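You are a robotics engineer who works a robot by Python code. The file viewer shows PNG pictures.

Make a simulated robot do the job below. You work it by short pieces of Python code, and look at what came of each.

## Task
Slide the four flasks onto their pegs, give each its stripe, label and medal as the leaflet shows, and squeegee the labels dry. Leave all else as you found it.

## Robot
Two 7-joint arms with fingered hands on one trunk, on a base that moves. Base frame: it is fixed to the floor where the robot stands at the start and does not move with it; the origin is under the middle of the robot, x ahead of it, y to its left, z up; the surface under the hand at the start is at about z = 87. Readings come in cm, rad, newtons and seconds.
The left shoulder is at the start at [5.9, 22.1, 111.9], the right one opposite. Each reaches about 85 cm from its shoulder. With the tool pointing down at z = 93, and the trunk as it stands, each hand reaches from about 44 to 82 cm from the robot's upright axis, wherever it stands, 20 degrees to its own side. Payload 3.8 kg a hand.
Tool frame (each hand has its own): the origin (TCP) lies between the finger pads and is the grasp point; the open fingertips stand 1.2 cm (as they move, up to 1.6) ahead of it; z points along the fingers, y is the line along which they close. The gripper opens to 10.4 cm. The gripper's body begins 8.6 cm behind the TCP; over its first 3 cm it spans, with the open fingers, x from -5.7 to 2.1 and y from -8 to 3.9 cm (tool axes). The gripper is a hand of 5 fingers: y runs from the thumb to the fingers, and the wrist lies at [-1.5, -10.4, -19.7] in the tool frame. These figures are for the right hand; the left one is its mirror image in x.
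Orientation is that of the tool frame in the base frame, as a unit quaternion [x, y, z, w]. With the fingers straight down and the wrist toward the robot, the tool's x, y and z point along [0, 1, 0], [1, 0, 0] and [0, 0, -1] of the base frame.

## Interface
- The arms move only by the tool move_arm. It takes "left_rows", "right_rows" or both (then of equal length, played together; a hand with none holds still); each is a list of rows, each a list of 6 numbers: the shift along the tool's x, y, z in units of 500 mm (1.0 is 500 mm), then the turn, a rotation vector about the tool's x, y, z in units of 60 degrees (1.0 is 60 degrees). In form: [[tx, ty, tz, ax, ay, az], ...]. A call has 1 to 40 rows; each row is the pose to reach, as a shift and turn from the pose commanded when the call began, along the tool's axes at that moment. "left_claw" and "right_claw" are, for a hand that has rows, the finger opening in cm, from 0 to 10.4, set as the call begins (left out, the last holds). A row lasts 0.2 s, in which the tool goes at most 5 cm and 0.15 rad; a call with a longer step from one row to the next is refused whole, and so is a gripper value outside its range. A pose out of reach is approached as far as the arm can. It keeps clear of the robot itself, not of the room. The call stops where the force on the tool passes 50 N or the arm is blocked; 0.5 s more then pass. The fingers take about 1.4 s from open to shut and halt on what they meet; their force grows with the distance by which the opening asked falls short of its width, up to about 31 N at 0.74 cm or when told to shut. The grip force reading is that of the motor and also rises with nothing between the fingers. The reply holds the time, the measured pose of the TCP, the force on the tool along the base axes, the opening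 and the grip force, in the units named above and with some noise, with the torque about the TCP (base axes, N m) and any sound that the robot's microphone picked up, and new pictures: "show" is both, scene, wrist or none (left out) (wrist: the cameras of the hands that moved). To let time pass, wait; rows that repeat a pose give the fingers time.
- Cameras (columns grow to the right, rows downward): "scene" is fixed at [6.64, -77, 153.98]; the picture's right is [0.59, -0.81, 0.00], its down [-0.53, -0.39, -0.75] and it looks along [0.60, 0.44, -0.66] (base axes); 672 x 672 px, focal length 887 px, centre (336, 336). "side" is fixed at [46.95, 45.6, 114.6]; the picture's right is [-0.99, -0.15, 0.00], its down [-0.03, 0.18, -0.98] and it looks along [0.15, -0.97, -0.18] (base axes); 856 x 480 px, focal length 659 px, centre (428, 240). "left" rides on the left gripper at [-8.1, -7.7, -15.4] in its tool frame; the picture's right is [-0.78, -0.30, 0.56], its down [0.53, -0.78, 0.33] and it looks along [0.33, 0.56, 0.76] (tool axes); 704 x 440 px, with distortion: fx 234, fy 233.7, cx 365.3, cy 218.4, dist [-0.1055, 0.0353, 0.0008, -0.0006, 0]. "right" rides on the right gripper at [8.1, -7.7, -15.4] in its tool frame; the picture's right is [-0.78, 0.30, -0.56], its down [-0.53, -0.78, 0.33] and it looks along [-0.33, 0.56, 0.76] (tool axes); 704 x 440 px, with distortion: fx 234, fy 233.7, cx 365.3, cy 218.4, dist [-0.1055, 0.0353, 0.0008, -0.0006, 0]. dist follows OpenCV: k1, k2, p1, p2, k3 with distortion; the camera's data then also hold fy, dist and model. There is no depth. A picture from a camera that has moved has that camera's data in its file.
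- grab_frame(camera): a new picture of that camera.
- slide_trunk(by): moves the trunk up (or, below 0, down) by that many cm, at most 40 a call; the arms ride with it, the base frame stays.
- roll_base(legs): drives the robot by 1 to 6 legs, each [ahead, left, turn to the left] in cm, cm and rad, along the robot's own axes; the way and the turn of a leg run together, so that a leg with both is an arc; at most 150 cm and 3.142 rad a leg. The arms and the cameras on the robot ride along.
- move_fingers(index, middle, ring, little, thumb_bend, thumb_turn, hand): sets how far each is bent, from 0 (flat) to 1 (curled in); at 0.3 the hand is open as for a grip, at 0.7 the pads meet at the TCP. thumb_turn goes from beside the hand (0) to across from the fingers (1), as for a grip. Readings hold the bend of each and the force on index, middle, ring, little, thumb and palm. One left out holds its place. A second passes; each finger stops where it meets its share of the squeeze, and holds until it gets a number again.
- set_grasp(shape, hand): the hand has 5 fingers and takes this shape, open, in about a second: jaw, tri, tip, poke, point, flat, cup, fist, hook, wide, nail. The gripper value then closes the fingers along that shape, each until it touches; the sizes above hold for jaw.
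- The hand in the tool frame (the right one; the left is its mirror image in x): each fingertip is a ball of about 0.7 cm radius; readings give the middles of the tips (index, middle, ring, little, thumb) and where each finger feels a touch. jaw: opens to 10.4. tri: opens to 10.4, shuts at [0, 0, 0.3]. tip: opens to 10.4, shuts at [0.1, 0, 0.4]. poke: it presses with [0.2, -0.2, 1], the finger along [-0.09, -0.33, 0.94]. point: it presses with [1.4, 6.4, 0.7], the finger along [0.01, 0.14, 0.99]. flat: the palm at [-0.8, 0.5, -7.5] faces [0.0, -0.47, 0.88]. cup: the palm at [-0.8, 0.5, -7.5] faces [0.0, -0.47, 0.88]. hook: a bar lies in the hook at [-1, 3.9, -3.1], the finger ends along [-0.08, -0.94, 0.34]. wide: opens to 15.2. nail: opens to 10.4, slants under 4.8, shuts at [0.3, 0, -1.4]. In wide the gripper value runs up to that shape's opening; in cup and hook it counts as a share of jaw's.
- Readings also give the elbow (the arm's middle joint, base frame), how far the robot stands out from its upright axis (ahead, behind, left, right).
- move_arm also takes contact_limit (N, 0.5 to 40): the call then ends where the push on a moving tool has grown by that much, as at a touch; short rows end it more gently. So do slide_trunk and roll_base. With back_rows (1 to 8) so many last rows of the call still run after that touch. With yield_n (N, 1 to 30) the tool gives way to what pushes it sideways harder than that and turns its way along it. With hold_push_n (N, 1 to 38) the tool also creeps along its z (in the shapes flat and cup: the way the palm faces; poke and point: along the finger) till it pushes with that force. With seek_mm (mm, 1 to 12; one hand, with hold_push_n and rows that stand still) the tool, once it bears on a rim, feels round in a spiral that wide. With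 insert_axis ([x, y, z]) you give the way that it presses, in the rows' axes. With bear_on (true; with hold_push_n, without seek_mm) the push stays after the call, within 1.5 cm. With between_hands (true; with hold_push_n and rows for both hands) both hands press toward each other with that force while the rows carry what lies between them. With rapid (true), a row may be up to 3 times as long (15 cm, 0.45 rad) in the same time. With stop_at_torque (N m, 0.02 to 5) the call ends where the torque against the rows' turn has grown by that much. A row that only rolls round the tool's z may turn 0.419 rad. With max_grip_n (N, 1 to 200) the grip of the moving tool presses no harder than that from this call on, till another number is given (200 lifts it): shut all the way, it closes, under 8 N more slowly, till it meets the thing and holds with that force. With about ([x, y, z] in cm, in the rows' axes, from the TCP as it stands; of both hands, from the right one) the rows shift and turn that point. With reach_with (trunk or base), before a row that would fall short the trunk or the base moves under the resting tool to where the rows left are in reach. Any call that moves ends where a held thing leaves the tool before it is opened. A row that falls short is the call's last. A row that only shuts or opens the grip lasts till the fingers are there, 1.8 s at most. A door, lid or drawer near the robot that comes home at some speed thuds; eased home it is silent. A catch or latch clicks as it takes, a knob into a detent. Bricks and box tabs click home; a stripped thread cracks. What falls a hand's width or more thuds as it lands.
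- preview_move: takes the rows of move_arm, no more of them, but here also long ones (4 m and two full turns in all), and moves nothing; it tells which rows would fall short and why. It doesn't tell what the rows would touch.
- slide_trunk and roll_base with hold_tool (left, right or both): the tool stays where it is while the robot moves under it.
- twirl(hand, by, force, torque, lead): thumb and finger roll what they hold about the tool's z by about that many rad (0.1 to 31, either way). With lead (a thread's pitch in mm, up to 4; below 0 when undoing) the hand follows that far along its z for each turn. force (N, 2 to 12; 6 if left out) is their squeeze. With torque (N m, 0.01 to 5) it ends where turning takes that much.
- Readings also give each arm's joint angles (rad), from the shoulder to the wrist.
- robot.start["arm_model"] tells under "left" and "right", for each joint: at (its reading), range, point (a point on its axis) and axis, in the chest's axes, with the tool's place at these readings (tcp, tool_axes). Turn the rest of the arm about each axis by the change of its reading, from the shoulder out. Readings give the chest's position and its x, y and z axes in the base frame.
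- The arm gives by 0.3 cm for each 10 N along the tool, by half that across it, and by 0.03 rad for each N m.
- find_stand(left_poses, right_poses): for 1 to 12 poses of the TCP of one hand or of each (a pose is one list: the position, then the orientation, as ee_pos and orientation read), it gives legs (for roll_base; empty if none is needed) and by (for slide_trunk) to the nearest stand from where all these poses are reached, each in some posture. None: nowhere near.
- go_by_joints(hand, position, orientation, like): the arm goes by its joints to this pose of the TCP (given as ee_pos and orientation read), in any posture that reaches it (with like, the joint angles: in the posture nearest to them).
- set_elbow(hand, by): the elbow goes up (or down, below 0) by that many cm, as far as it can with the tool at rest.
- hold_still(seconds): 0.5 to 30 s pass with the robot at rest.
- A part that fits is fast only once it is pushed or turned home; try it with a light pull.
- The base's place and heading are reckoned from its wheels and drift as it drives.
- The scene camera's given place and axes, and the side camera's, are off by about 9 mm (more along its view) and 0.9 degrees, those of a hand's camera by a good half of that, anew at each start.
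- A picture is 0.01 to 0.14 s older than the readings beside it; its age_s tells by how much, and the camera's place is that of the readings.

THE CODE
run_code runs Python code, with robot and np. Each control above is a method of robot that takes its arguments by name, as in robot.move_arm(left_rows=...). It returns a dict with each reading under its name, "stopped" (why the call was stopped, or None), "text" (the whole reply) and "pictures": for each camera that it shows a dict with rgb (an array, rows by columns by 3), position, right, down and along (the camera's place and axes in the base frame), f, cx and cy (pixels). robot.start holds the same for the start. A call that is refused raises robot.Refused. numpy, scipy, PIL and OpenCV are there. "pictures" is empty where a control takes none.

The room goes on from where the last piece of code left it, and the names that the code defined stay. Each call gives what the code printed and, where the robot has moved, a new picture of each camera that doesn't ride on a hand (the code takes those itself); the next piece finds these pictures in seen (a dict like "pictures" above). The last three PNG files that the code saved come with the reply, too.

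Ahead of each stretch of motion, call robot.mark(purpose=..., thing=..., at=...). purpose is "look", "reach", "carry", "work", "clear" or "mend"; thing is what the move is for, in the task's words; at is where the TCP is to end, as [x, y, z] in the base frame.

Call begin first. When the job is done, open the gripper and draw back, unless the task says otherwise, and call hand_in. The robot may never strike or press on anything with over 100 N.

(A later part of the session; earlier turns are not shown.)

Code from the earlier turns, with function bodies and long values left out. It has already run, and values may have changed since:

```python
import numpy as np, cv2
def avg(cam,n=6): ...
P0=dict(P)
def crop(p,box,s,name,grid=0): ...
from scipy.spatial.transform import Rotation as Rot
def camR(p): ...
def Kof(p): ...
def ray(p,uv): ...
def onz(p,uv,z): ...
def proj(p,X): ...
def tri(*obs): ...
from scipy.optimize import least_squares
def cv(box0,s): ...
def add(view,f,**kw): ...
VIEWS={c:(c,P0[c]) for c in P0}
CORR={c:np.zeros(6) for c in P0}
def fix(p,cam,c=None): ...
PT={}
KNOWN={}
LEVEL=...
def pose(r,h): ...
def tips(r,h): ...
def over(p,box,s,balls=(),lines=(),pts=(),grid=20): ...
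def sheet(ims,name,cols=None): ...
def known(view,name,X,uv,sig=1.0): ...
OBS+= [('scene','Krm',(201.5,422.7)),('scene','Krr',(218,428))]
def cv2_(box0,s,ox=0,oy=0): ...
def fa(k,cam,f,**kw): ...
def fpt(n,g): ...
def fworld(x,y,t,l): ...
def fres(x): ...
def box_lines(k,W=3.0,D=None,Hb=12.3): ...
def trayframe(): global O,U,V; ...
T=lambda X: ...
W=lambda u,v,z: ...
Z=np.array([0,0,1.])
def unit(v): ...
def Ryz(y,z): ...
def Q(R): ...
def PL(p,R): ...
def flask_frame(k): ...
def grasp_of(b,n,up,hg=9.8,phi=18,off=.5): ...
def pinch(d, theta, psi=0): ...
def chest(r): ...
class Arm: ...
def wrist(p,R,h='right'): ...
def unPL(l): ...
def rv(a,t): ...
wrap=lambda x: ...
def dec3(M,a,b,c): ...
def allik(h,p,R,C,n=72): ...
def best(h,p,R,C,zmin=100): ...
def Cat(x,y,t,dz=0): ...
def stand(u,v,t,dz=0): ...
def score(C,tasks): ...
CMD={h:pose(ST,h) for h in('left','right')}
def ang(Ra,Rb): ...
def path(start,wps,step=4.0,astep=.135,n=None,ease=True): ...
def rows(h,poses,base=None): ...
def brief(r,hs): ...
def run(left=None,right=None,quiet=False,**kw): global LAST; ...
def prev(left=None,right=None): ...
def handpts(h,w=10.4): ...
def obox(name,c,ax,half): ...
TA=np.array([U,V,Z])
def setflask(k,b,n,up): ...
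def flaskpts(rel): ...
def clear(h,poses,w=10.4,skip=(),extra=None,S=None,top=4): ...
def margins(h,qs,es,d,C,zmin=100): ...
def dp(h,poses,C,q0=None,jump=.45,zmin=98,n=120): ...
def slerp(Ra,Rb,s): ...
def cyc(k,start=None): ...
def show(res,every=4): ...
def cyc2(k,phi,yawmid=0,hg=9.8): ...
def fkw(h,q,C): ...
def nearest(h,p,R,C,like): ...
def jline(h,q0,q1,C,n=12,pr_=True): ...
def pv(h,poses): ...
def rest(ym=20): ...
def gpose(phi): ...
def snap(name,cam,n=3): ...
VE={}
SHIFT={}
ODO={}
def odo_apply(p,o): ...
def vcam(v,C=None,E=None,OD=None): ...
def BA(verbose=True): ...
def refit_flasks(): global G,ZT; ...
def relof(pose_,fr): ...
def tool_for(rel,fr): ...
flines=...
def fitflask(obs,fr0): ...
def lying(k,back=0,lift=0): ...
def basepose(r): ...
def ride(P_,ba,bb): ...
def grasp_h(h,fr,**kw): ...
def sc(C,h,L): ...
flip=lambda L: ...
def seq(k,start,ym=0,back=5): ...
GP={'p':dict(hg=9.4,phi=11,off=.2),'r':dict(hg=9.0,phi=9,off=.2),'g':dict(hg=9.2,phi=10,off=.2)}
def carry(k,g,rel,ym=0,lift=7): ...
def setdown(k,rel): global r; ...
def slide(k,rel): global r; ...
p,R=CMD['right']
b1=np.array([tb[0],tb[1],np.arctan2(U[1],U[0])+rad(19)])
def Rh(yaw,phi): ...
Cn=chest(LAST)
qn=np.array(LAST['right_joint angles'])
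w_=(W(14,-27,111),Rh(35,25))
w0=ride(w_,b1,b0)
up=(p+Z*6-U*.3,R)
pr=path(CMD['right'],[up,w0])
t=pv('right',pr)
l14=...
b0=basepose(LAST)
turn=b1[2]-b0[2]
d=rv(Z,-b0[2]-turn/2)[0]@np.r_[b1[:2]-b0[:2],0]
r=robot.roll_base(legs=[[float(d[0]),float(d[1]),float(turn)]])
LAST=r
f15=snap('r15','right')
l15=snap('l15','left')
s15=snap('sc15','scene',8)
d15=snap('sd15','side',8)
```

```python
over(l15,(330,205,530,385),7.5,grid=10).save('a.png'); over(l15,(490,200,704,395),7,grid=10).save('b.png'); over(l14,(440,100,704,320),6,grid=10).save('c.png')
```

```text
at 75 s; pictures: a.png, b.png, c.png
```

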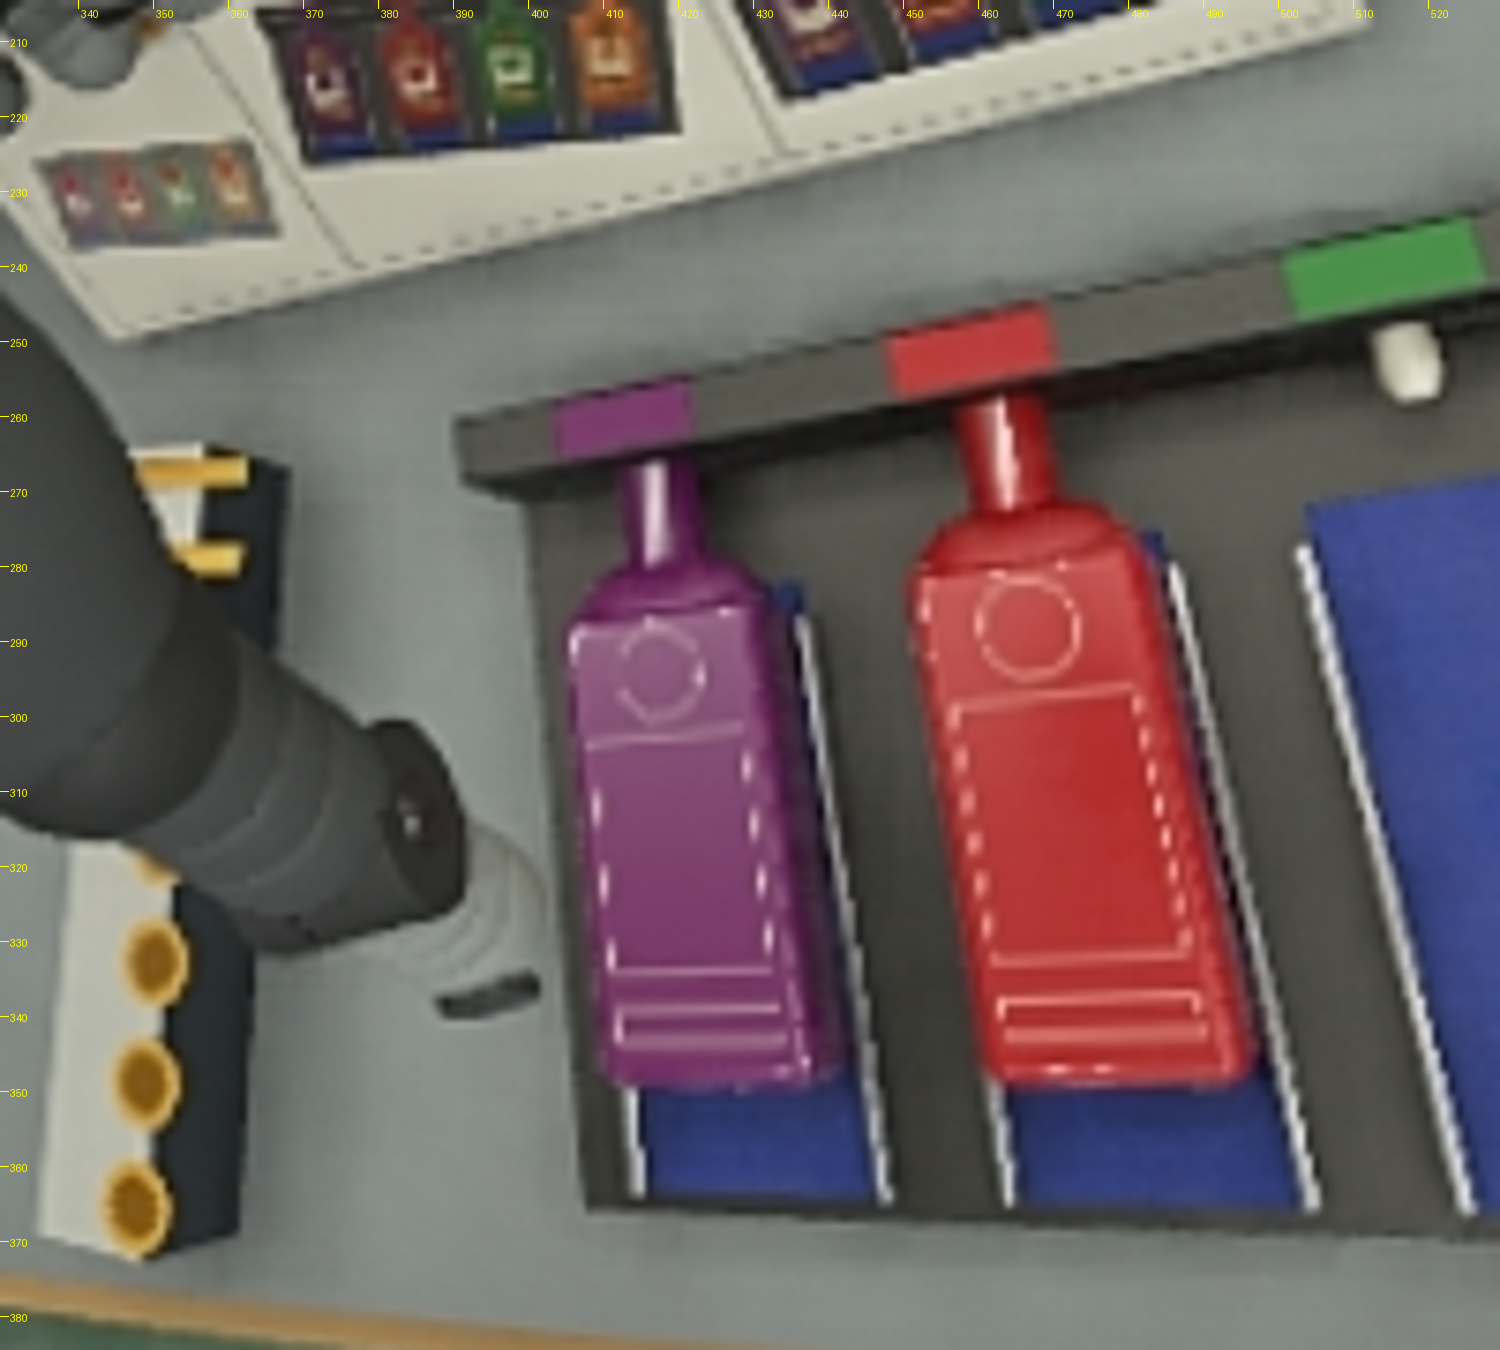

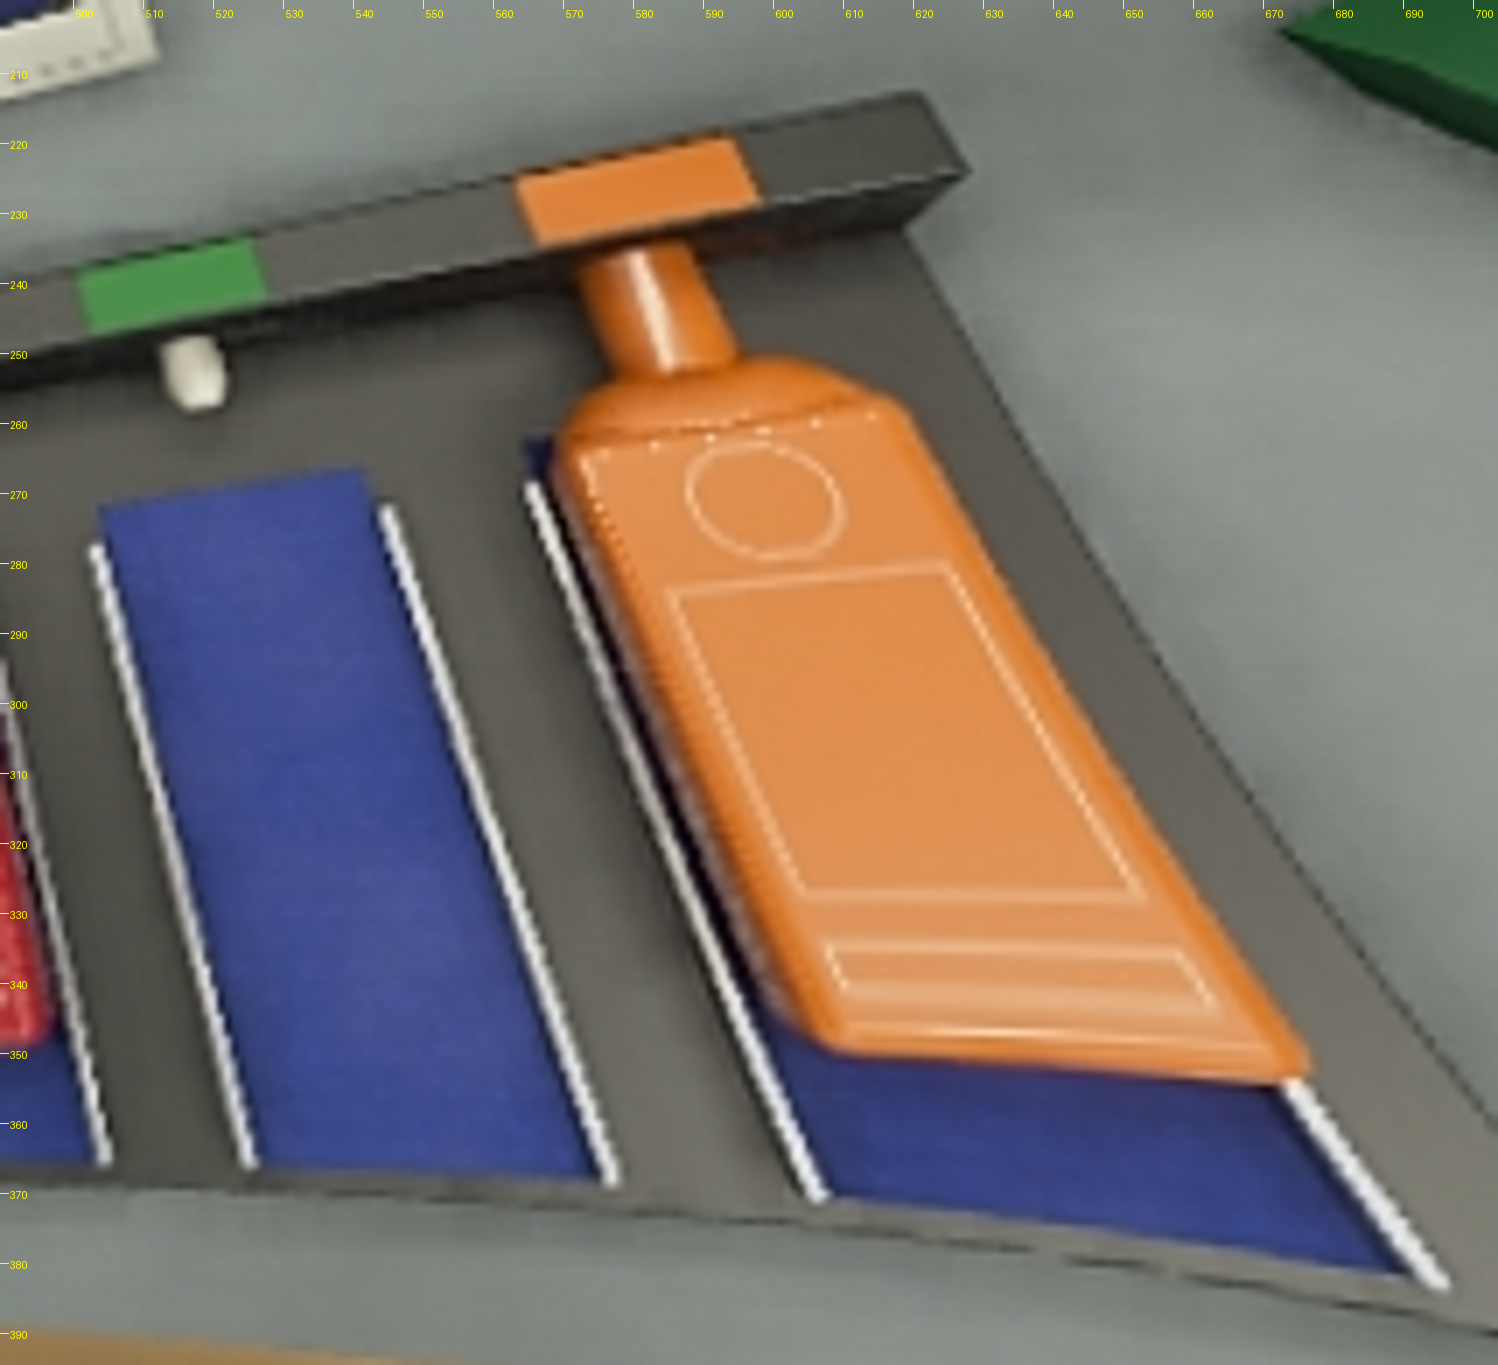

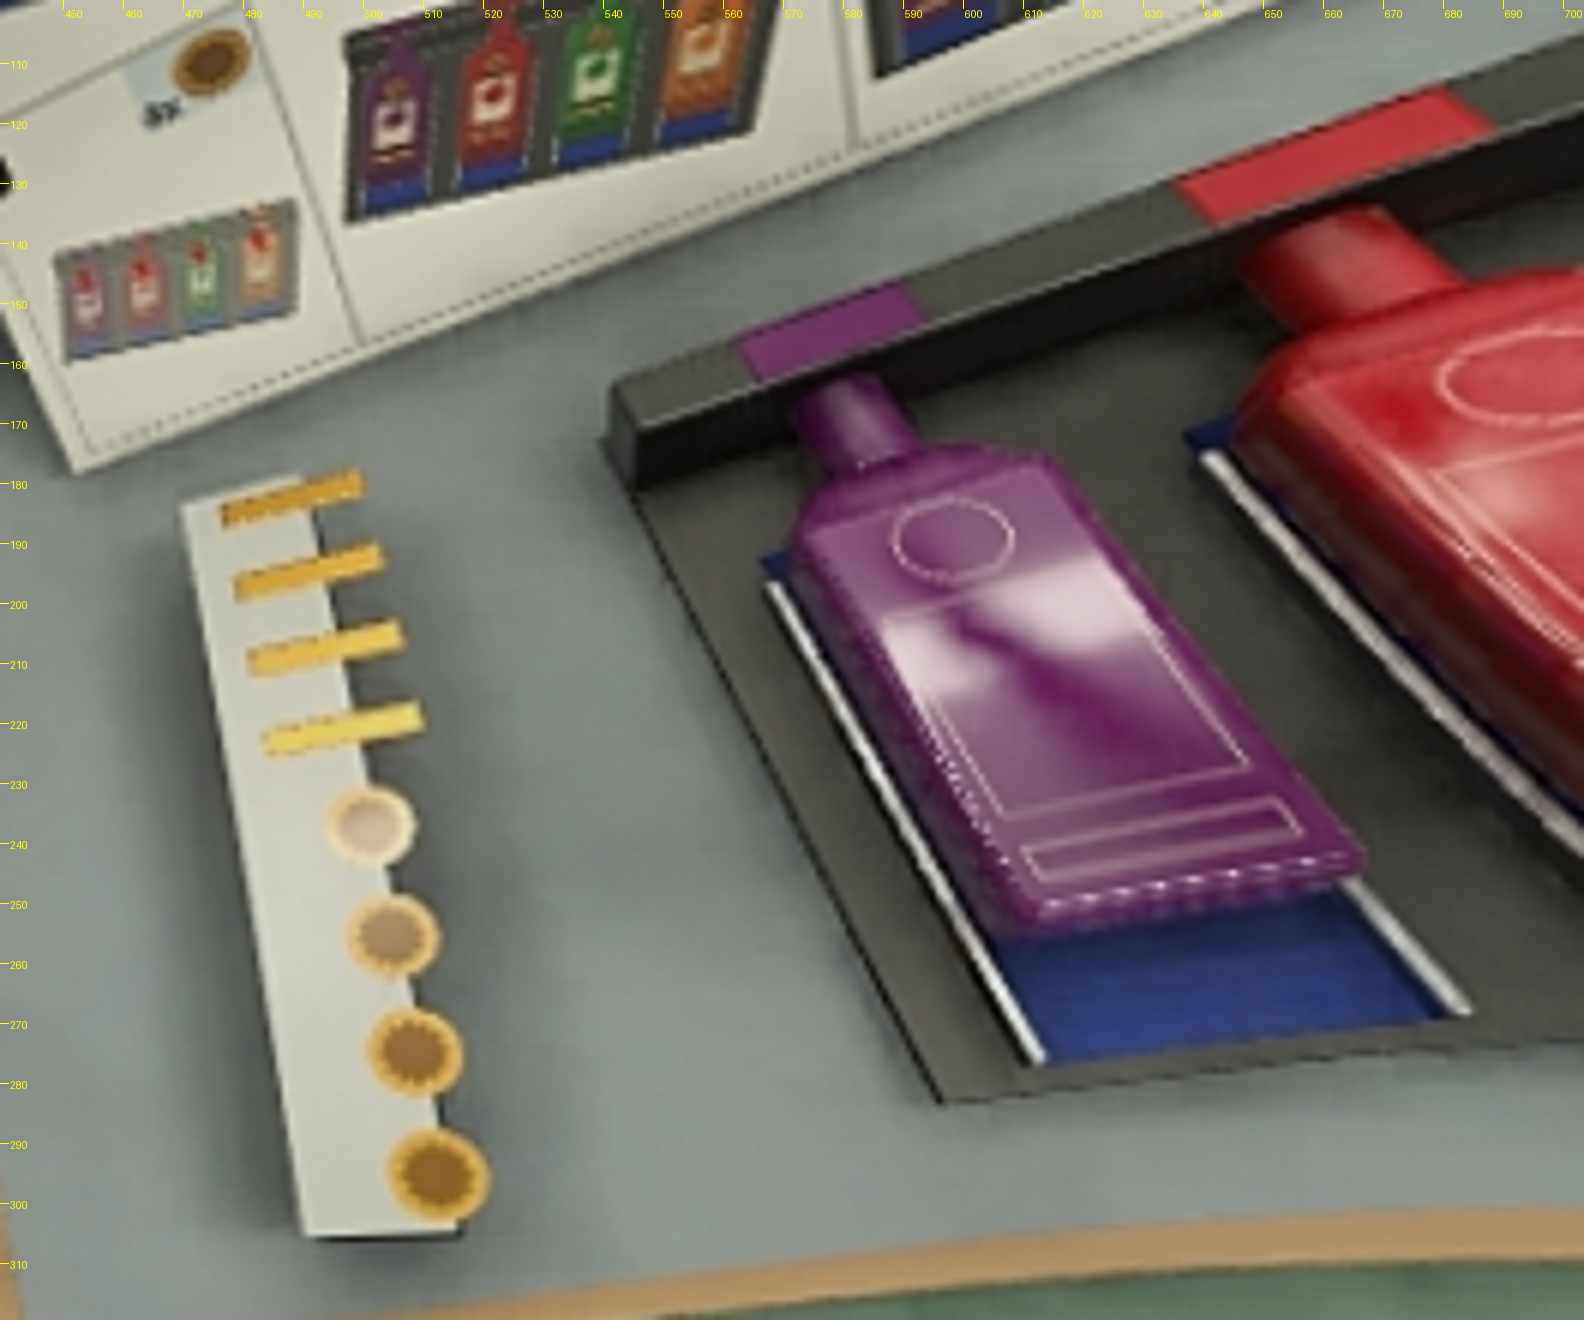

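```python
B=[(t,.7) for h in('left','right') for t in tips(LAST,h)]
sheet([over(vcam('r12'),(200,90,440,380),3.7,grid=10),over(vcam('r9'),(200,100,440,390),3.7,grid=10)],'a.png')
sheet([over(vcam('r14'),(340,290,540,440),4.5,grid=10),over(vcam('r14'),(475,75,675,225),4.5,grid=10)],'b.png')
sheet([over(d15,(380,10,460,70),7,B,grid=10),over(d15,(480,10,560,70),7,B,grid=10),over(d15,(400,110,480,170),7,B,grid=10),over(s15,(110,60,190,120),7,B,grid=10),over(s15,(190,10,270,70),7,B,grid=10)],'c.png',3)
```

```text
at 75 s; pictures: a.png, b.png, c.png
```

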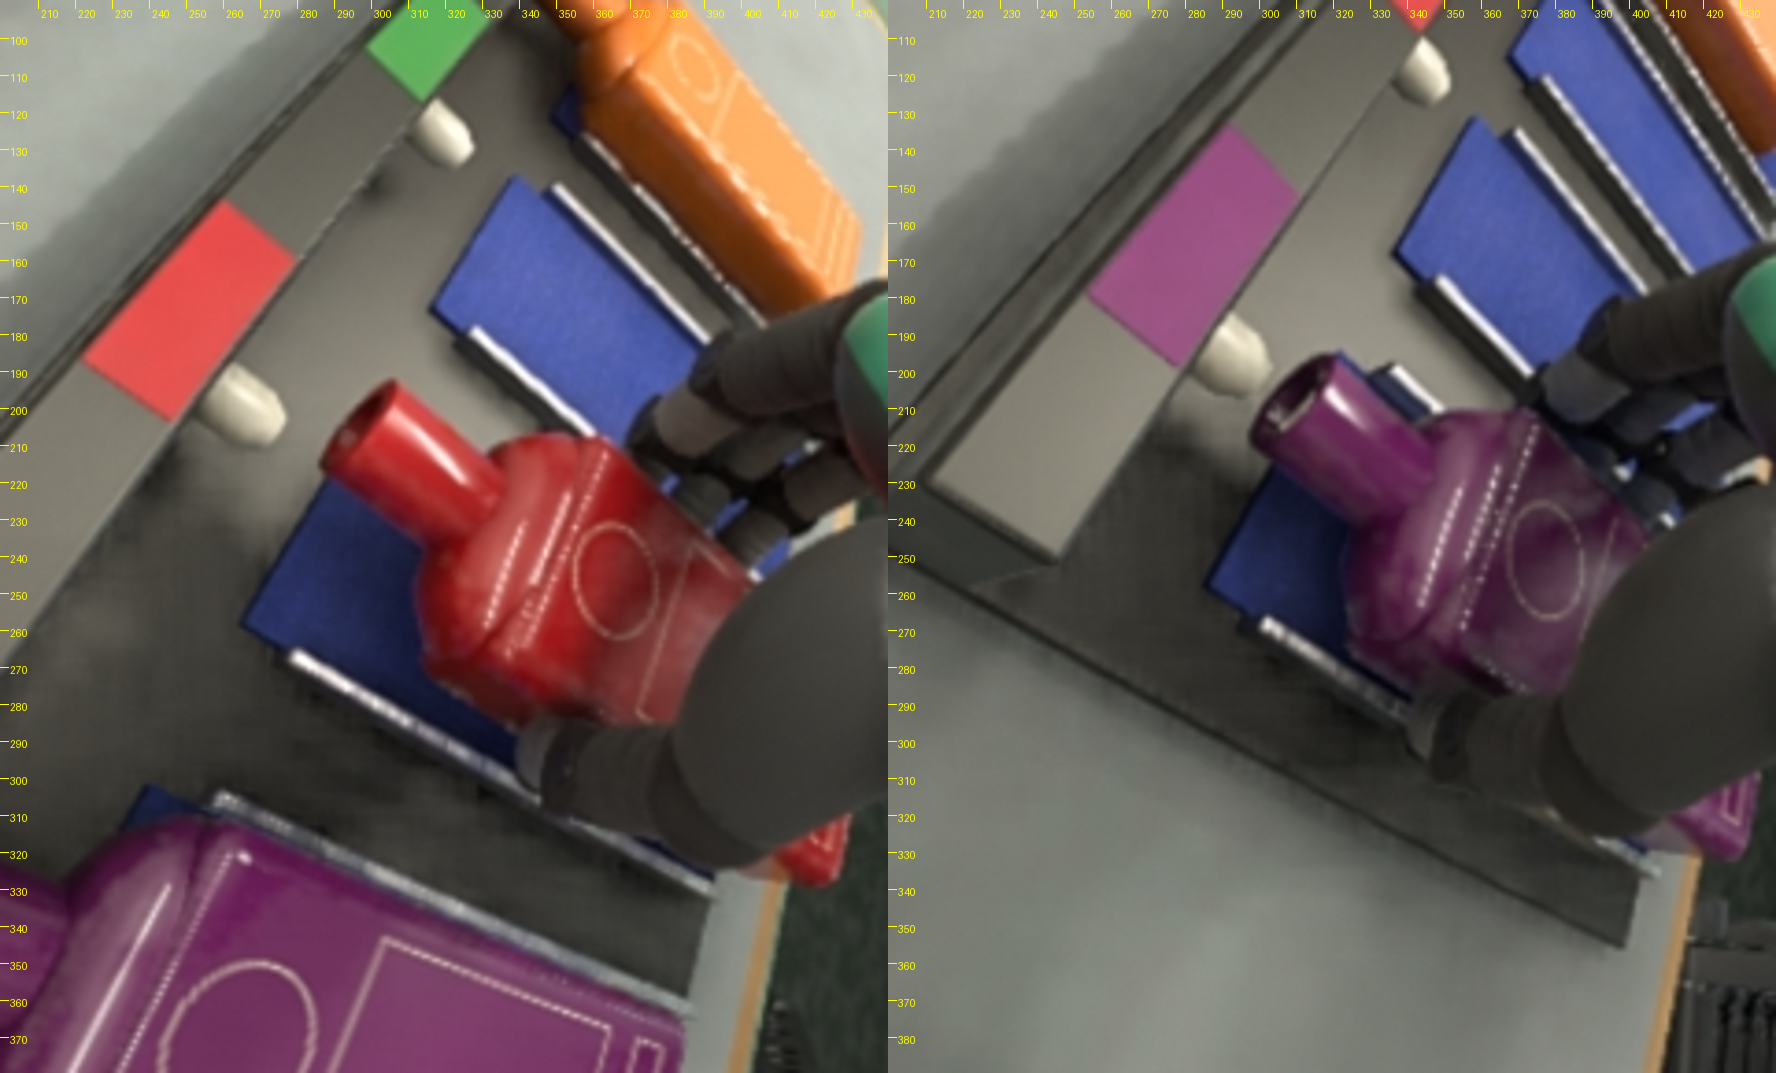

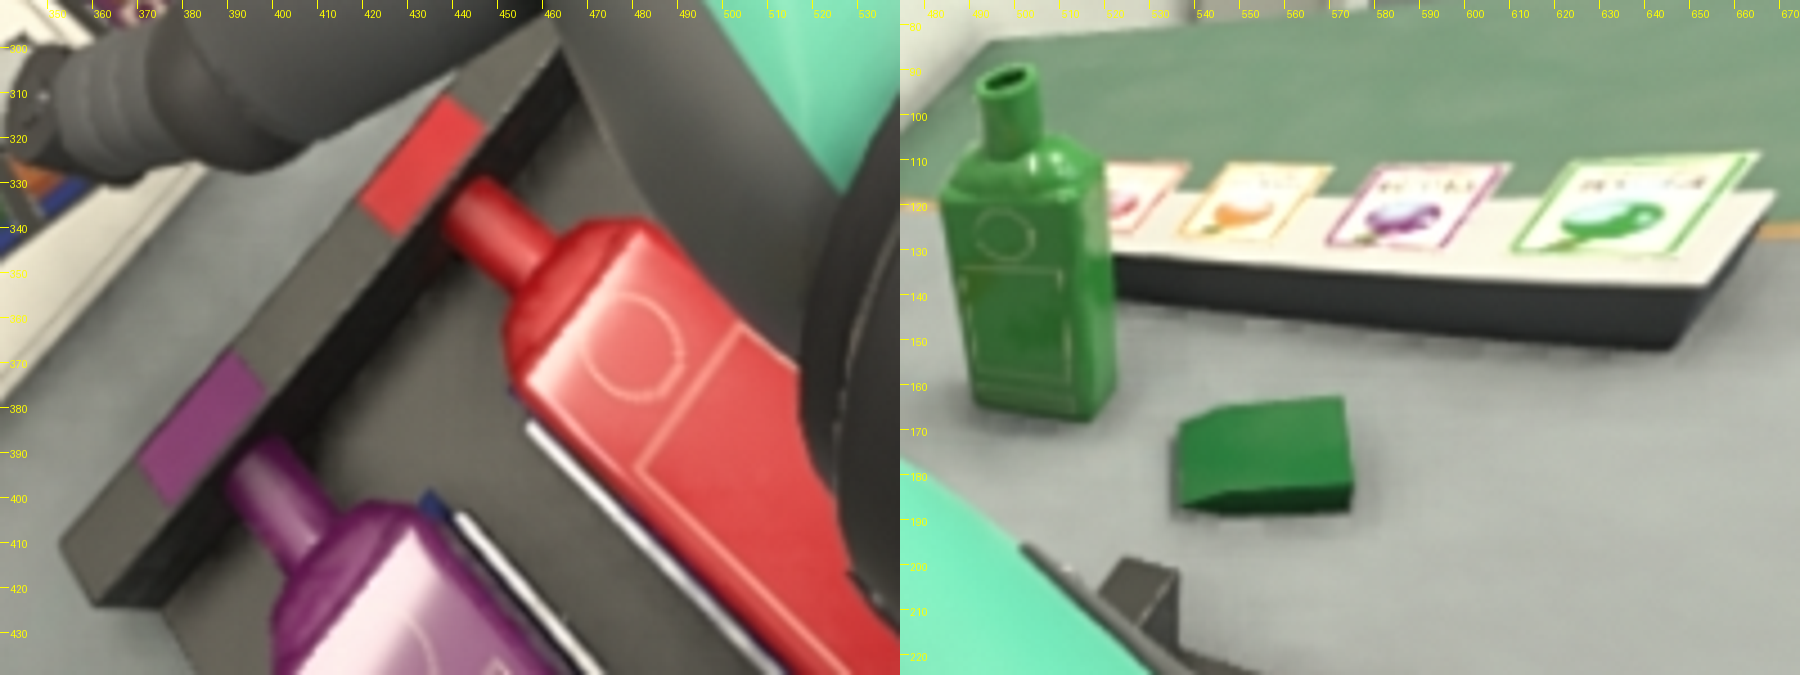

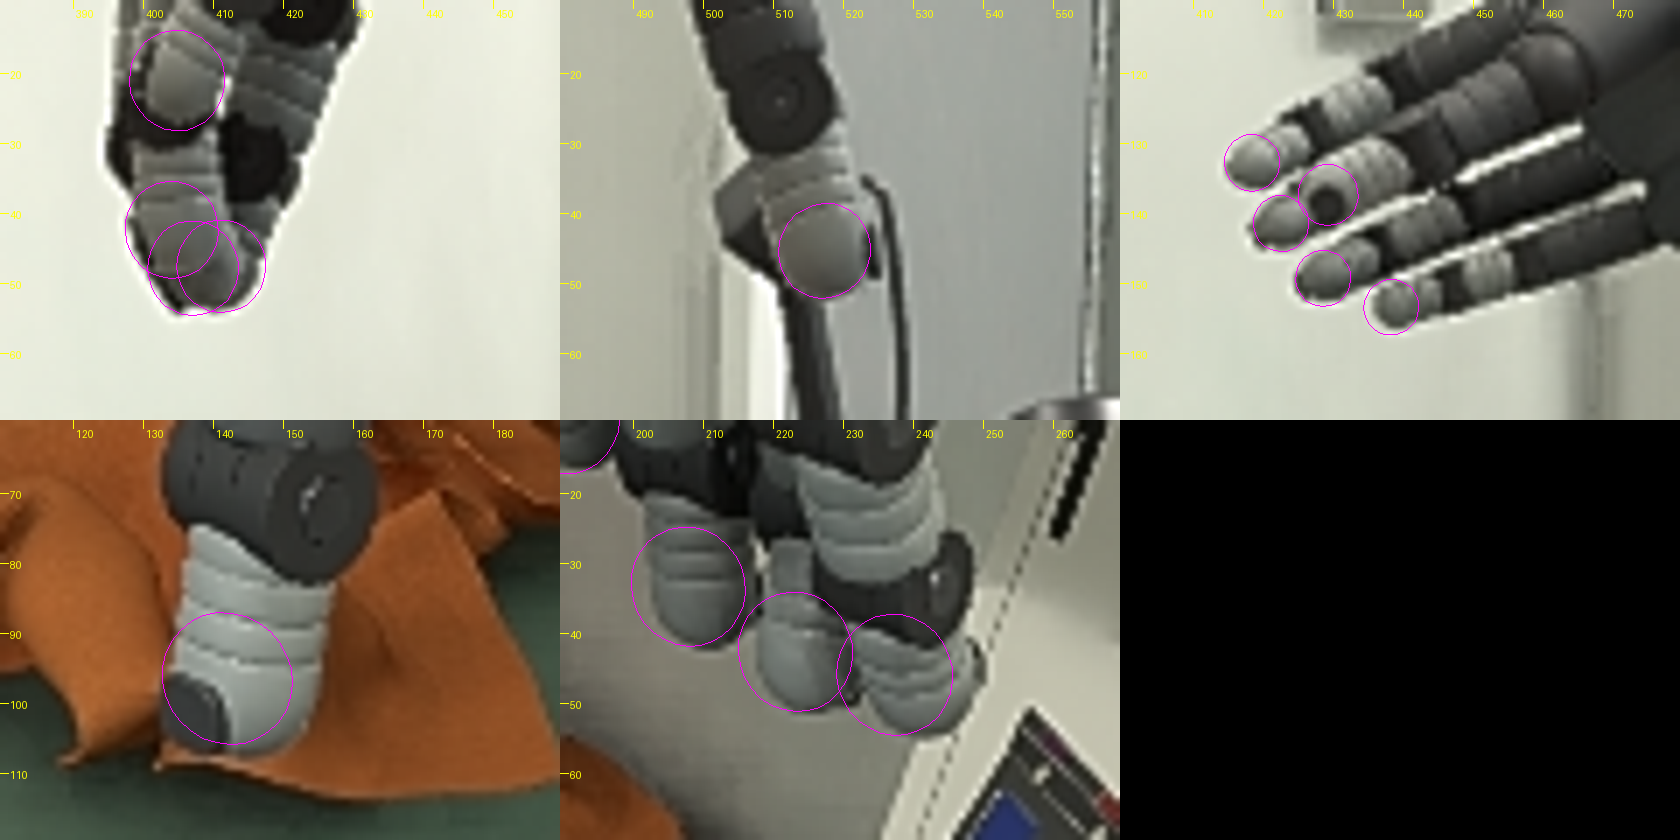

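```python
a_=cv((330,205),7.5); b_=cv((490,200),7); c_=cv((440,100),6)
add('l15',a_,pFL=(554,402),pFR=(689,376),pNR=(694,434),pNL=(559,460),rFL=(886,335),rFR=(1044,302),rNR=(1057,364),rNL=(896,396),gFL=(1283,257),gFR=(1467,215),gNR=(1487,281),gNL=(1299,321),
 pRf=(802,616),rRf=(1175,564),gLf=(1303,546),pLn=(637,1197),pRn=(886,1202),rLn=(1010,1205),rRn=(1313,1210),gLn=(1469,1214),m2=(156,962),m3=(146,1084),m4=(137,1208),s1t=(247,470),s2t=(240,558),dNL=(37,1236),dFR=(203,444),tNL=(586,1211),lfL=(116,340),bgL=(1306,508),
 LpC=(660,674),LpTL=(588,746),LpBL=(613,973),LpBR=(772,969),LpsTL=(618,1011),LpsBL=(621,1045),LrC=(1028,629),LrTL=(953,707),LrTR=(1134,684),LrBL=(991,964),LrBR=(1189,954),LrsTL=(1000,1001),LrsTR=(1197,993),LrsBR=(1207,1031),LrsBL=(1005,1037))
add('l15',b_,oFL=(515,179),oFR=(731,136),oNR=(761,203),oNL=(541,246),gRf=(386,507),oLf=(532,483),gRn=(612,1186),oLn=(819,1201),oRn=(1443,1288),bgR=(362,466),lfR=(159,59),
 LoC=(765,500),LoTL=(670,593),LoTR=(944,566),LoBR=(1144,898),LoBL=(803,893),LosTL=(826,943),LosTR=(1182,954),LosBR=(1217,1009),LosBL=(846,993))
add('l14',c_,pFL=(737,343),pFR=(901,281),pNR=(926,319),pNL=(760,381),rFL=(1174,184),rFR=(1441,86),rNR=(1495,126),rNL=(1217,226),pLf=(772,584),pLn=(1041,1061),pRn=(1466,1011),rLf=(1208,455),tNL=(941,1103),lfL=(76,473),
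 m1=(371,825),m2=(394,936),m3=(416,1052),m4=(439,1175),s1i=(222,518),s1t=(363,482),s2i=(235,590),s2t=(383,555),s3i=(249,666),s3t=(403,634),s4i=(265,745),s4t=(423,715),dFL=(181,506),dFR=(301,474),dNL=(305,1236),dNR=(458,1231),
 LpC=(953,539),LpBL=(1004,818),LpBR=(1250,766),LpsTL=(1021,853),LpsTR=(1277,798),LpsBR=(1305,833),LpsBL=(1042,884))
a_=cv((200,90),3.7); b_=cv2_((200,100),3.7,888)
add('r12',a_,rFR=(225,198),rNR=(297,260),rNL=(171,423),rFL=(81,358),gFL=(366,48),gNL=(421,101),gRf=(555,187),gLf=(474,331),rLf=(292,656),pRf=(219,798),bgR=(516,175),bgL=(433,307),bpR=(148,786),rLn=(712,893),pRn=(690,1011),LpTR=(385,939),LpBR=(610,1027),LpsTR=(639,1040),LpsBR=(663,1046))
add('r9',b_,pFR=(1230,123),pNR=(1300,195),pNL=(1179,369),pFL=(1087,293),rNL=(1420,33),rRf=(1516,131),rLf=(1440,279),gLf=(1544,77),pRf=(1392,369),pLf=(1264,622),brR=(1475,116),brL=(1396,251),pLn=(1657,873),tNL=(1624,946))
a_=cv((340,290),4.5); b_=cv2_((475,75),4.5,900)
add('r14',a_,rFR=(447,95),rNR=(486,129),rNL=(397,237),rFL=(358,200),pFR=(230,349),pNR=(266,389),pNL=(172,506),pFL=(136,464),rLf=(529,425),pRf=(459,514),LrC=(633,347),LrTR=(742,324),LrTL=(637,467))
add('r14',b_,Fgm=(1006,79))
add('scene',cv((230,410),4),LoTL=(366,191),LoTR=(487,306),LoBR=(286,441),LoBL=(165,319),LosTL=(131,341),LosTR=(253,464),LosBR=(224,484),LosBL=(102,360))
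add('scene',cv2_((85,290),4.4,924),LpBL=(1027,147),LpBR=(1116,237),LpsTL=(993,160),LpsTR=(1081,251),LpsBR=(1051,267))
ODO['B']=np.zeros(3); SHIFT.update({'l15':'B','r15':'B'}); KG={}
tl,tr=tips(LAST,'left'),tips(LAST,'right')
def tile(x0,y0,ox,oy): return cv2_((x0,y0),7,ox,oy)
for v,n,X,uv in [('side','lt',tl[4],tile(480,10,560,0)(822,250)),('side','ri',tr[0],tile(400,110,1120,0)(1253,161)),('side','rm',tr[1],tile(400,110,1120,0)(1280,222)),('side','rr',tr[2],tile(400,110,1120,0)(1322,275)),
  ('scene','lt',tl[4],tile(110,60,0,420)(244,685)),('scene','lr',tl[2],tile(190,10,560,420)(704,594)),('scene','lm',tl[1],tile(190,10,560,420)(808,657)),('scene','li',tl[0],tile(190,10,560,420)(918,680))]:
    known(v,'KB'+n,X,uv,1.2); KG['KB'+n]='B'
def odo_pt(X,o): c=np.array([55,-37,0.]); return rv(Z,o[2])[0]@(np.array(X)-c)+c+[o[0],o[1],0]
def BA(verbose=True,nfev=12):
    cams=list(CORR); cnt={}
    for v,n,u in OBS: cnt[n]=cnt.get(n,0)+1
    names=sorted(n for n in cnt if n not in KNOWN and cnt[n]>1); idx={n:i for i,n in enumerate(names)}
    byv={v:[(n,u) for vv,n,u in OBS if vv==v and (n in idx or n in KNOWN)] for v in VIEWS}; byv={v:l for v,l in byv.items() if l}
    hv=[v for v in byv if VIEWS[v][0] in('left','right') and not v.startswith('own')]; gs=list(ODO)
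    X0=[PT[n] if n in PT else tri(*[(vcam(v),u) for v,m,u in OBS if m==n])[0] for n in names]
    n1=6*len(cams); n2=n1+6*len(hv); n3=n2+3*len(gs)
    def unpack(x): return {c:x[6*i:6*i+6] for i,c in enumerate(cams)},{v:x[n1+6*i:n1+6*i+6] for i,v in enumerate(hv)},{g:x[n2+3*i:n2+3*i+3] for i,g in enumerate(gs)},x[n3:].reshape(-1,3)
    UV={v:np.array([u for n,u in l]) for v,l in byv.items()}; WW={v:np.array([1/0.4 if n in idx else 1/KNOWN[n][1] for n,u in l]) for v,l in byv.items()}
    def res(x,ret=False):
        C,E,OD,X=unpack(x); out=[];det={}
        for v,l in byv.items():
            e=proj(vcam(v,C,E,OD),np.array([X[idx[n]] if n in idx else (odo_pt(KNOWN[n][0],OD[KG[n]]) if n in KG else KNOWN[n][0]) for n,u in l])).reshape(-1,2)-UV[v]; det[v]=e
            out.append((e*WW[v][:,None]).ravel())
        for c in cams: out.append(C[c]/((1 if c in('scene','side') else .55)*np.array([.5,.5,.8,.012,.012,.012])))
        for v in hv: out.append(E[v]/[.07,.07,.07,.002,.002,.002])
        for g_ in gs: out.append(OD[g_]/[2,2,.03])
        for g_ in LEVEL:
            z=np.array([X[idx[n],2] for n in g_ if n in idx]); out.append((z-z.mean())/.04)
        return det if ret else np.concatenate(out)
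    x0=np.r_[np.concatenate([CORR[c] for c in cams]),np.ravel([VE.get(v,np.zeros(6)) for v in hv]),np.ravel([ODO[g_] for g_ in gs]),np.ravel(X0)]
    s=least_squares(res,x0,loss='soft_l1',f_scale=2,x_scale='jac',max_nfev=nfev)
    C,E,OD,X=unpack(s.x); CORR.update(C); VE.update(E); ODO.update(OD)
    for n in names: PT[n]=X[idx[n]]
    d=res(s.x,True)
    if verbose:
        for c in cams: print(c,CORR[c][:3],np.degrees(CORR[c][3:]))
        for g_ in gs: print('odo',g_,ODO[g_][:2],np.degrees(ODO[g_][2]))
        for v in d: print(v,'rms',np.sqrt((d[v]**2).mean()).round(2),*((VE[v][:3],np.degrees(VE[v][3:])) if v in VE else ()),[(n,e.round(1).tolist()) for (n,u),e in zip(byv[v],d[v]) if np.abs(e).max()>1.3])
    trayframe()
LEVEL.append(['L'+a+b for a in 'prgo' for b in('C','TL','TR','BL','BR','sTL','sTR','sBL','sBR')])
import time; t0=time.time(); BA(); print(time.time()-t0)
print(O,np.degrees(np.arctan2(U[1],U[0])))
for n in sorted(PT):
    if n[0] in 'Lms' or n in('pNL','oNR','pLn','oRn','pegg','Fgm'): print(n,T(PT[n]),end=' | ')
```

```text
scene [ 0.06  0.74 -0.08] [-0.16  1.4   0.33]
side [-0.37  0.02  0.74] [-0.17 -0.45 -0.06]
left [ 0.    0.29 -0.53] [-0.17 -0.2   0.44]
right [-0.08  0.3   0.13] [-0.21  0.39 -0.04]
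odo B [-0.04 -0.12] 0.059968802114961826
scene rms 0.47 [('Krt', [1.4, -2.6]), ('Krm', [1.3, -1.5]), ('Kt1', [-0.9, 1.5]), ('KBlt', [-1.4, -0.2]), ('KBlr', [-1.4, -0.5]), ('KBli', [-2.4, -0.2])]
side rms 0.36 [('pFL', [-1.9, -0.1]), ('lfR', [0.6, 1.5])]
left rms 0.14 [ 0.01  0.07 -0.01] [-0.06 -0.01  0.05] []
right rms 0.3 [ 0.08 -0.01 -0.06] [0.   0.11 0.03] []
r1 rms 0.32 [-0.12  0.1   0.12] [ 0.04 -0.04 -0.1 ] []
ownright rms 0.81 []
ownleft rms 0.66 []
r3 rms 0.23 [-0.08  0.01 -0.07] [-0.14 -0.11  0.04] []
r9 rms 0.35 [-0.1  -0.11 -0.09] [-0.01 -0.09  0.06] []
r12 rms 0.52 [-0.06  0.   -0.09] [-0.05 -0.05 -0.  ] [('rLn', [2.3, 0.7])]
r14 rms 0.33 [-0.02 -0.05  0.14] [ 0.1  -0.07 -0.02] []
l14 rms 0.2 [ 0.03 -0.02 -0.05] [ 0.06  0.07 -0.04] []
l15 rms 0.27 [ 0.18  0.04 -0.02] [-0.04  0.11 -0.06] []
19.923301696777344
[ 59.26 -37.09   0.  ] -15.127211267754957
Fgm [ 11.14 -31.04 103.74] | LoBL [-13.22 -12.2   92.33] | LoBR [-13.2  -16.42  92.34] | LoTL [ -7.54 -12.12  92.31] | LoTR [ -7.53 -16.31  92.29] | LosBL [-14.91 -12.19  92.31] | LosBR [-14.85 -16.44  92.32] | LosTL [-14.11 -12.2   92.31] | LosTR [-14.07 -16.43  92.33] | LpBL [-13.22  16.36  92.31] | LpBR [-13.24  12.13  92.34] | LpC [-5.93 14.21 92.32] | LpsBL [-14.95  16.39  92.3 ] | LpsBR [-14.92  12.12  92.34] | LpsTL [-14.11  16.42  92.31] | LpsTR [-14.12  12.16  92.37] | LrC [-5.99  4.74 92.31] | LrTL [-7.51  6.81 92.31] | LrTR [-7.52  2.6  92.17] | m1 [-9.42 30.11 93.01] | m2 [-12.71  30.51  93.  ] | m3 [-15.98  30.94  93.  ] | m4 [-19.25  31.34  93.  ] | oNR [ -0.01 -16.24  92.99] | oRn [-18.73 -17.46  89.64] | pLn [-18.72  17.42  89.61] | pNL [-0.01 16.18 93.02] | pegg [-1.8  -4.71 90.78] | s1i [ 1.97 31.1  92.99] | s1t [ 1.39 26.76 92.98] | s2i [-0.71 31.44 92.99] | s2t [-1.28 27.07 93.  ] | s3i [-3.35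 31.81 92.99] | s3t [-3.96 27.4  93.01] | s4i [-6.04 32.13 92.98] | s4t [-6.66 27.71 92.99] |
at 75 s; pictures: none, as the robot has not moved
```

```python
GRP='B'
def pose(r,h):
    p=np.array(r[h+'_ee_pos'],float); R=Rot.from_quat(r[h+'_orientation']).as_matrix(); o=ODO[GRP]
    return odo_pt(p,o),rv(Z,o[2])[0]@R
def snap(name,cam,n=3):
    p=avg(cam,n); VIEWS[name]=(cam,p); VE.pop(name,None)
    if cam in('left','right'): SHIFT[name]=GRP
    else: SHIFT.pop(name,None)
    return vcam(name)
for h in CMD: CMD[h]=pose(LAST,h)
F={c:vcam(c) for c in P0}; refit_flasks()
for kk in 'opr': setflask(kk,*lying(kk))
e=unit(PT['s1i']+PT['s1t']-2*PT['s4i']*.5-PT['s4t']); e2=unit(PT['m1']-PT['m4']); print(TA@e,TA@e2,[TA@unit(PT[f's{i}i']-PT[f's{i}t']) for i in(1,2,3,4)])
DU=unit((e+e2)*[1,1,0]); DV=np.cross(Z,DU)
k='g'; gg=grasp_of(*flask_frame(k),**GP[k]); rel=relof(gg,flask_frame(k)); cw=carry(k,gg,rel,lift=8)
ap=[(W(11,-36,109.5),Rh(72,20)),(gg[0]+Z*4-gg[1][:,2]*2.5,gg[1]),gg]
pr=path(CMD['right'],ap); lw=(W(-5,32,106),pinch(DV,45)); pl=path(CMD['left'],[lw]); n=max(len(pr),len(pl)); pr=path(CMD['right'],ap,n=n); pl=path(CMD['left'],[lw],n=n)
clear('right',path(CMD['right'],ap,step=1,astep=.04),9.2,top=5); clear('left',pl)
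ex=cw+[tool_for(rel,lying(k))]; prev(left=pl+[lw]*len(ex),right=pr+ex)
clear('right',path(gg,cw,step=1,astep=.04)[2:],5.4,skip=('fg','ng'),extra=flaskpts(rel),top=6)
```

```text
r [ 72.24 -61.09] 168.0
p [ 60.98 -58.19] 154.9
g [ 61.87 -69.98] -102.5
o [ 38.06 -59.12] 187.2
[ 1.61 15.79 10.1   2.12  8.46  2.77  2.11  1.97  1.15] 0.27241355531014017
[ 0.99 -0.12  0.  ] [ 0.99 -0.13  0.  ] [array([0.13, 0.99, 0.  ]), array([ 0.13,  0.99, -0.  ]), array([ 0.14,  0.99, -0.  ]), array([ 0.14,  0.99, -0.  ])]
clear right 35 rows [(1.17, 'fg', 34, (0.0, -4.9, -1.8)), (2.18, 'lstand', 34, (-4.3, 2.6, -9.0)), (3.5, 'ng', 32, (0.0, -4.9, -1.8)), (4.65, 'table', 34, (-4.3, 5.3, -1.9)), (7.15, 'squeegee', 34, (0.0, -5.3, 0.2))]
clear left 18 rows [(8.0, 'disp', 17, (1.1, 5.9, 0.4)), (11.4, 'wall', 17, (4.3, 5.9, -1.9)), (12.85, 'table', 17, (1.1, 5.9, 0.4)), (13.09, 'fp', 14, (-0.6, 5.9, 0.3))]
preview: every row is in reach
left fingertips at the last pose, as now bent (base frame): [[60.9, -8.0, 101.8], [62.5, -8.7, 101.6], [63.9, -9.6, 101.8], [64.9, -11.2, 103.4], [64.5, -0.7, 110.1]]
right fingertips at the last pose, as now bent (base frame): [[50.9, -44.1, 90.9], [49.3, -43.8, 91.2], [47.7, -43.3, 91.8], [46.6, -43.1, 93.5], [52.7, -35.4, 91.1]]
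clear right 66 rows [(0.94, 'tray', 65, (-8.3, -2.3, 3.4)), (2.48, 'table', 0, (-8.3, -2.3, 3.4)), (2.49, 'fr', 65, (0.0, -3.4, 0.2)), (2.6, 'fo', 65, (0.6, 3.4, 0.3)), (2.98, 'wall', 65, (5.4, -0.0, -0.2)), (3.97, 'squeegee', 0, (-8.3, -2.3, 3.4))]
at 75 s; pictures: scene, side
```

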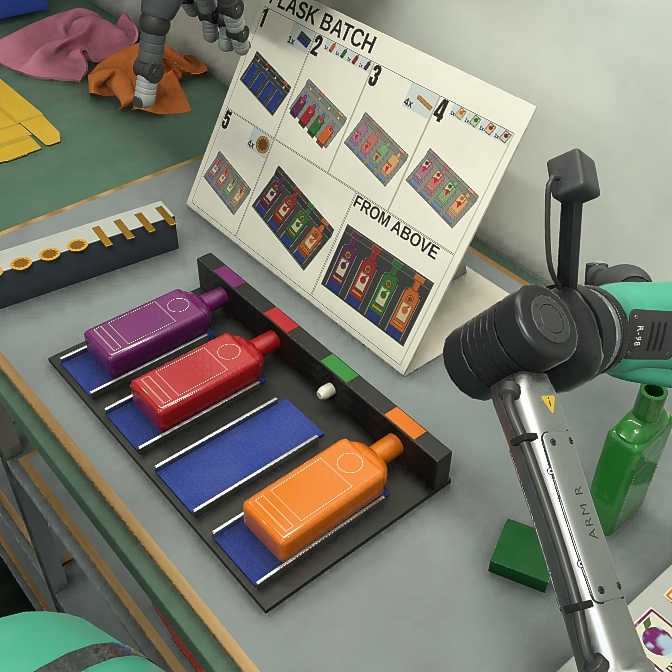

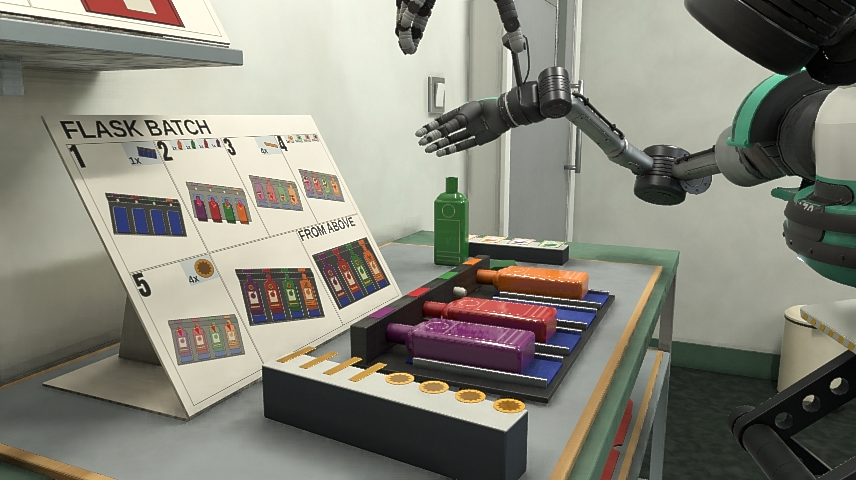

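```python
pr=path(CMD['right'],ap[:2]); pl=path(CMD['left'],[lw]); n=max(len(pr),len(pl)); pr=path(CMD['right'],ap[:2],n=n); pl=path(CMD['left'],[lw],n=n)
robot.mark(purpose='reach',thing='green flask',at=gg[0].tolist())
r=run(left=pl,right=pr,right_claw=9.2,left_claw=3); print(r['right_elbow'],r['left_elbow'])
f16=snap('r16','right'); l16=snap('l16','left'); s16=snap('sc16','scene'); d16=snap('sd16','side')
over(f16,(0,0,704,440),2,lines=flines(flask_frame('g')),pts=list(PT.values())).save('a.png'); over(l16,(0,0,704,440),2,pts=list(PT.values())).save('b.png')
```

```text
left T [ -4.92  32.12 105.95] dcmd [ 0.1   0.09 -0.05] ang 0.18 F [1.1, -0.8, 0.2] Tq [0.01, 0.02, -0.02] w 2.96 g 0.1 ff [0.0, 0.1, 0.1, 0.0, 0.0, 0.0] q [ 1.9   0.53 -1.34  0.99  1.37 -1.9  -1.6 ]
right T [ 11.27 -34.14 101.6 ] dcmd [ 0.05  0.13 -0.08] ang 0.28 F [-0.3, -0.1, 0.0] Tq [-0.02, 0.0, 0.03] w 9.27 g 0.0 ff [0.1, 0.0, 0.0, 0.0, 0.0, 0.0] q [-0.27  1.9  -0.1   1.54  0.75  0.76  2.41]
clock 79.5 stopped None []
[17.97, -86.69, 119.24] [32.11, -2.05, 116.93]
at 80 s; pictures: scene, side, a.png, b.png
```

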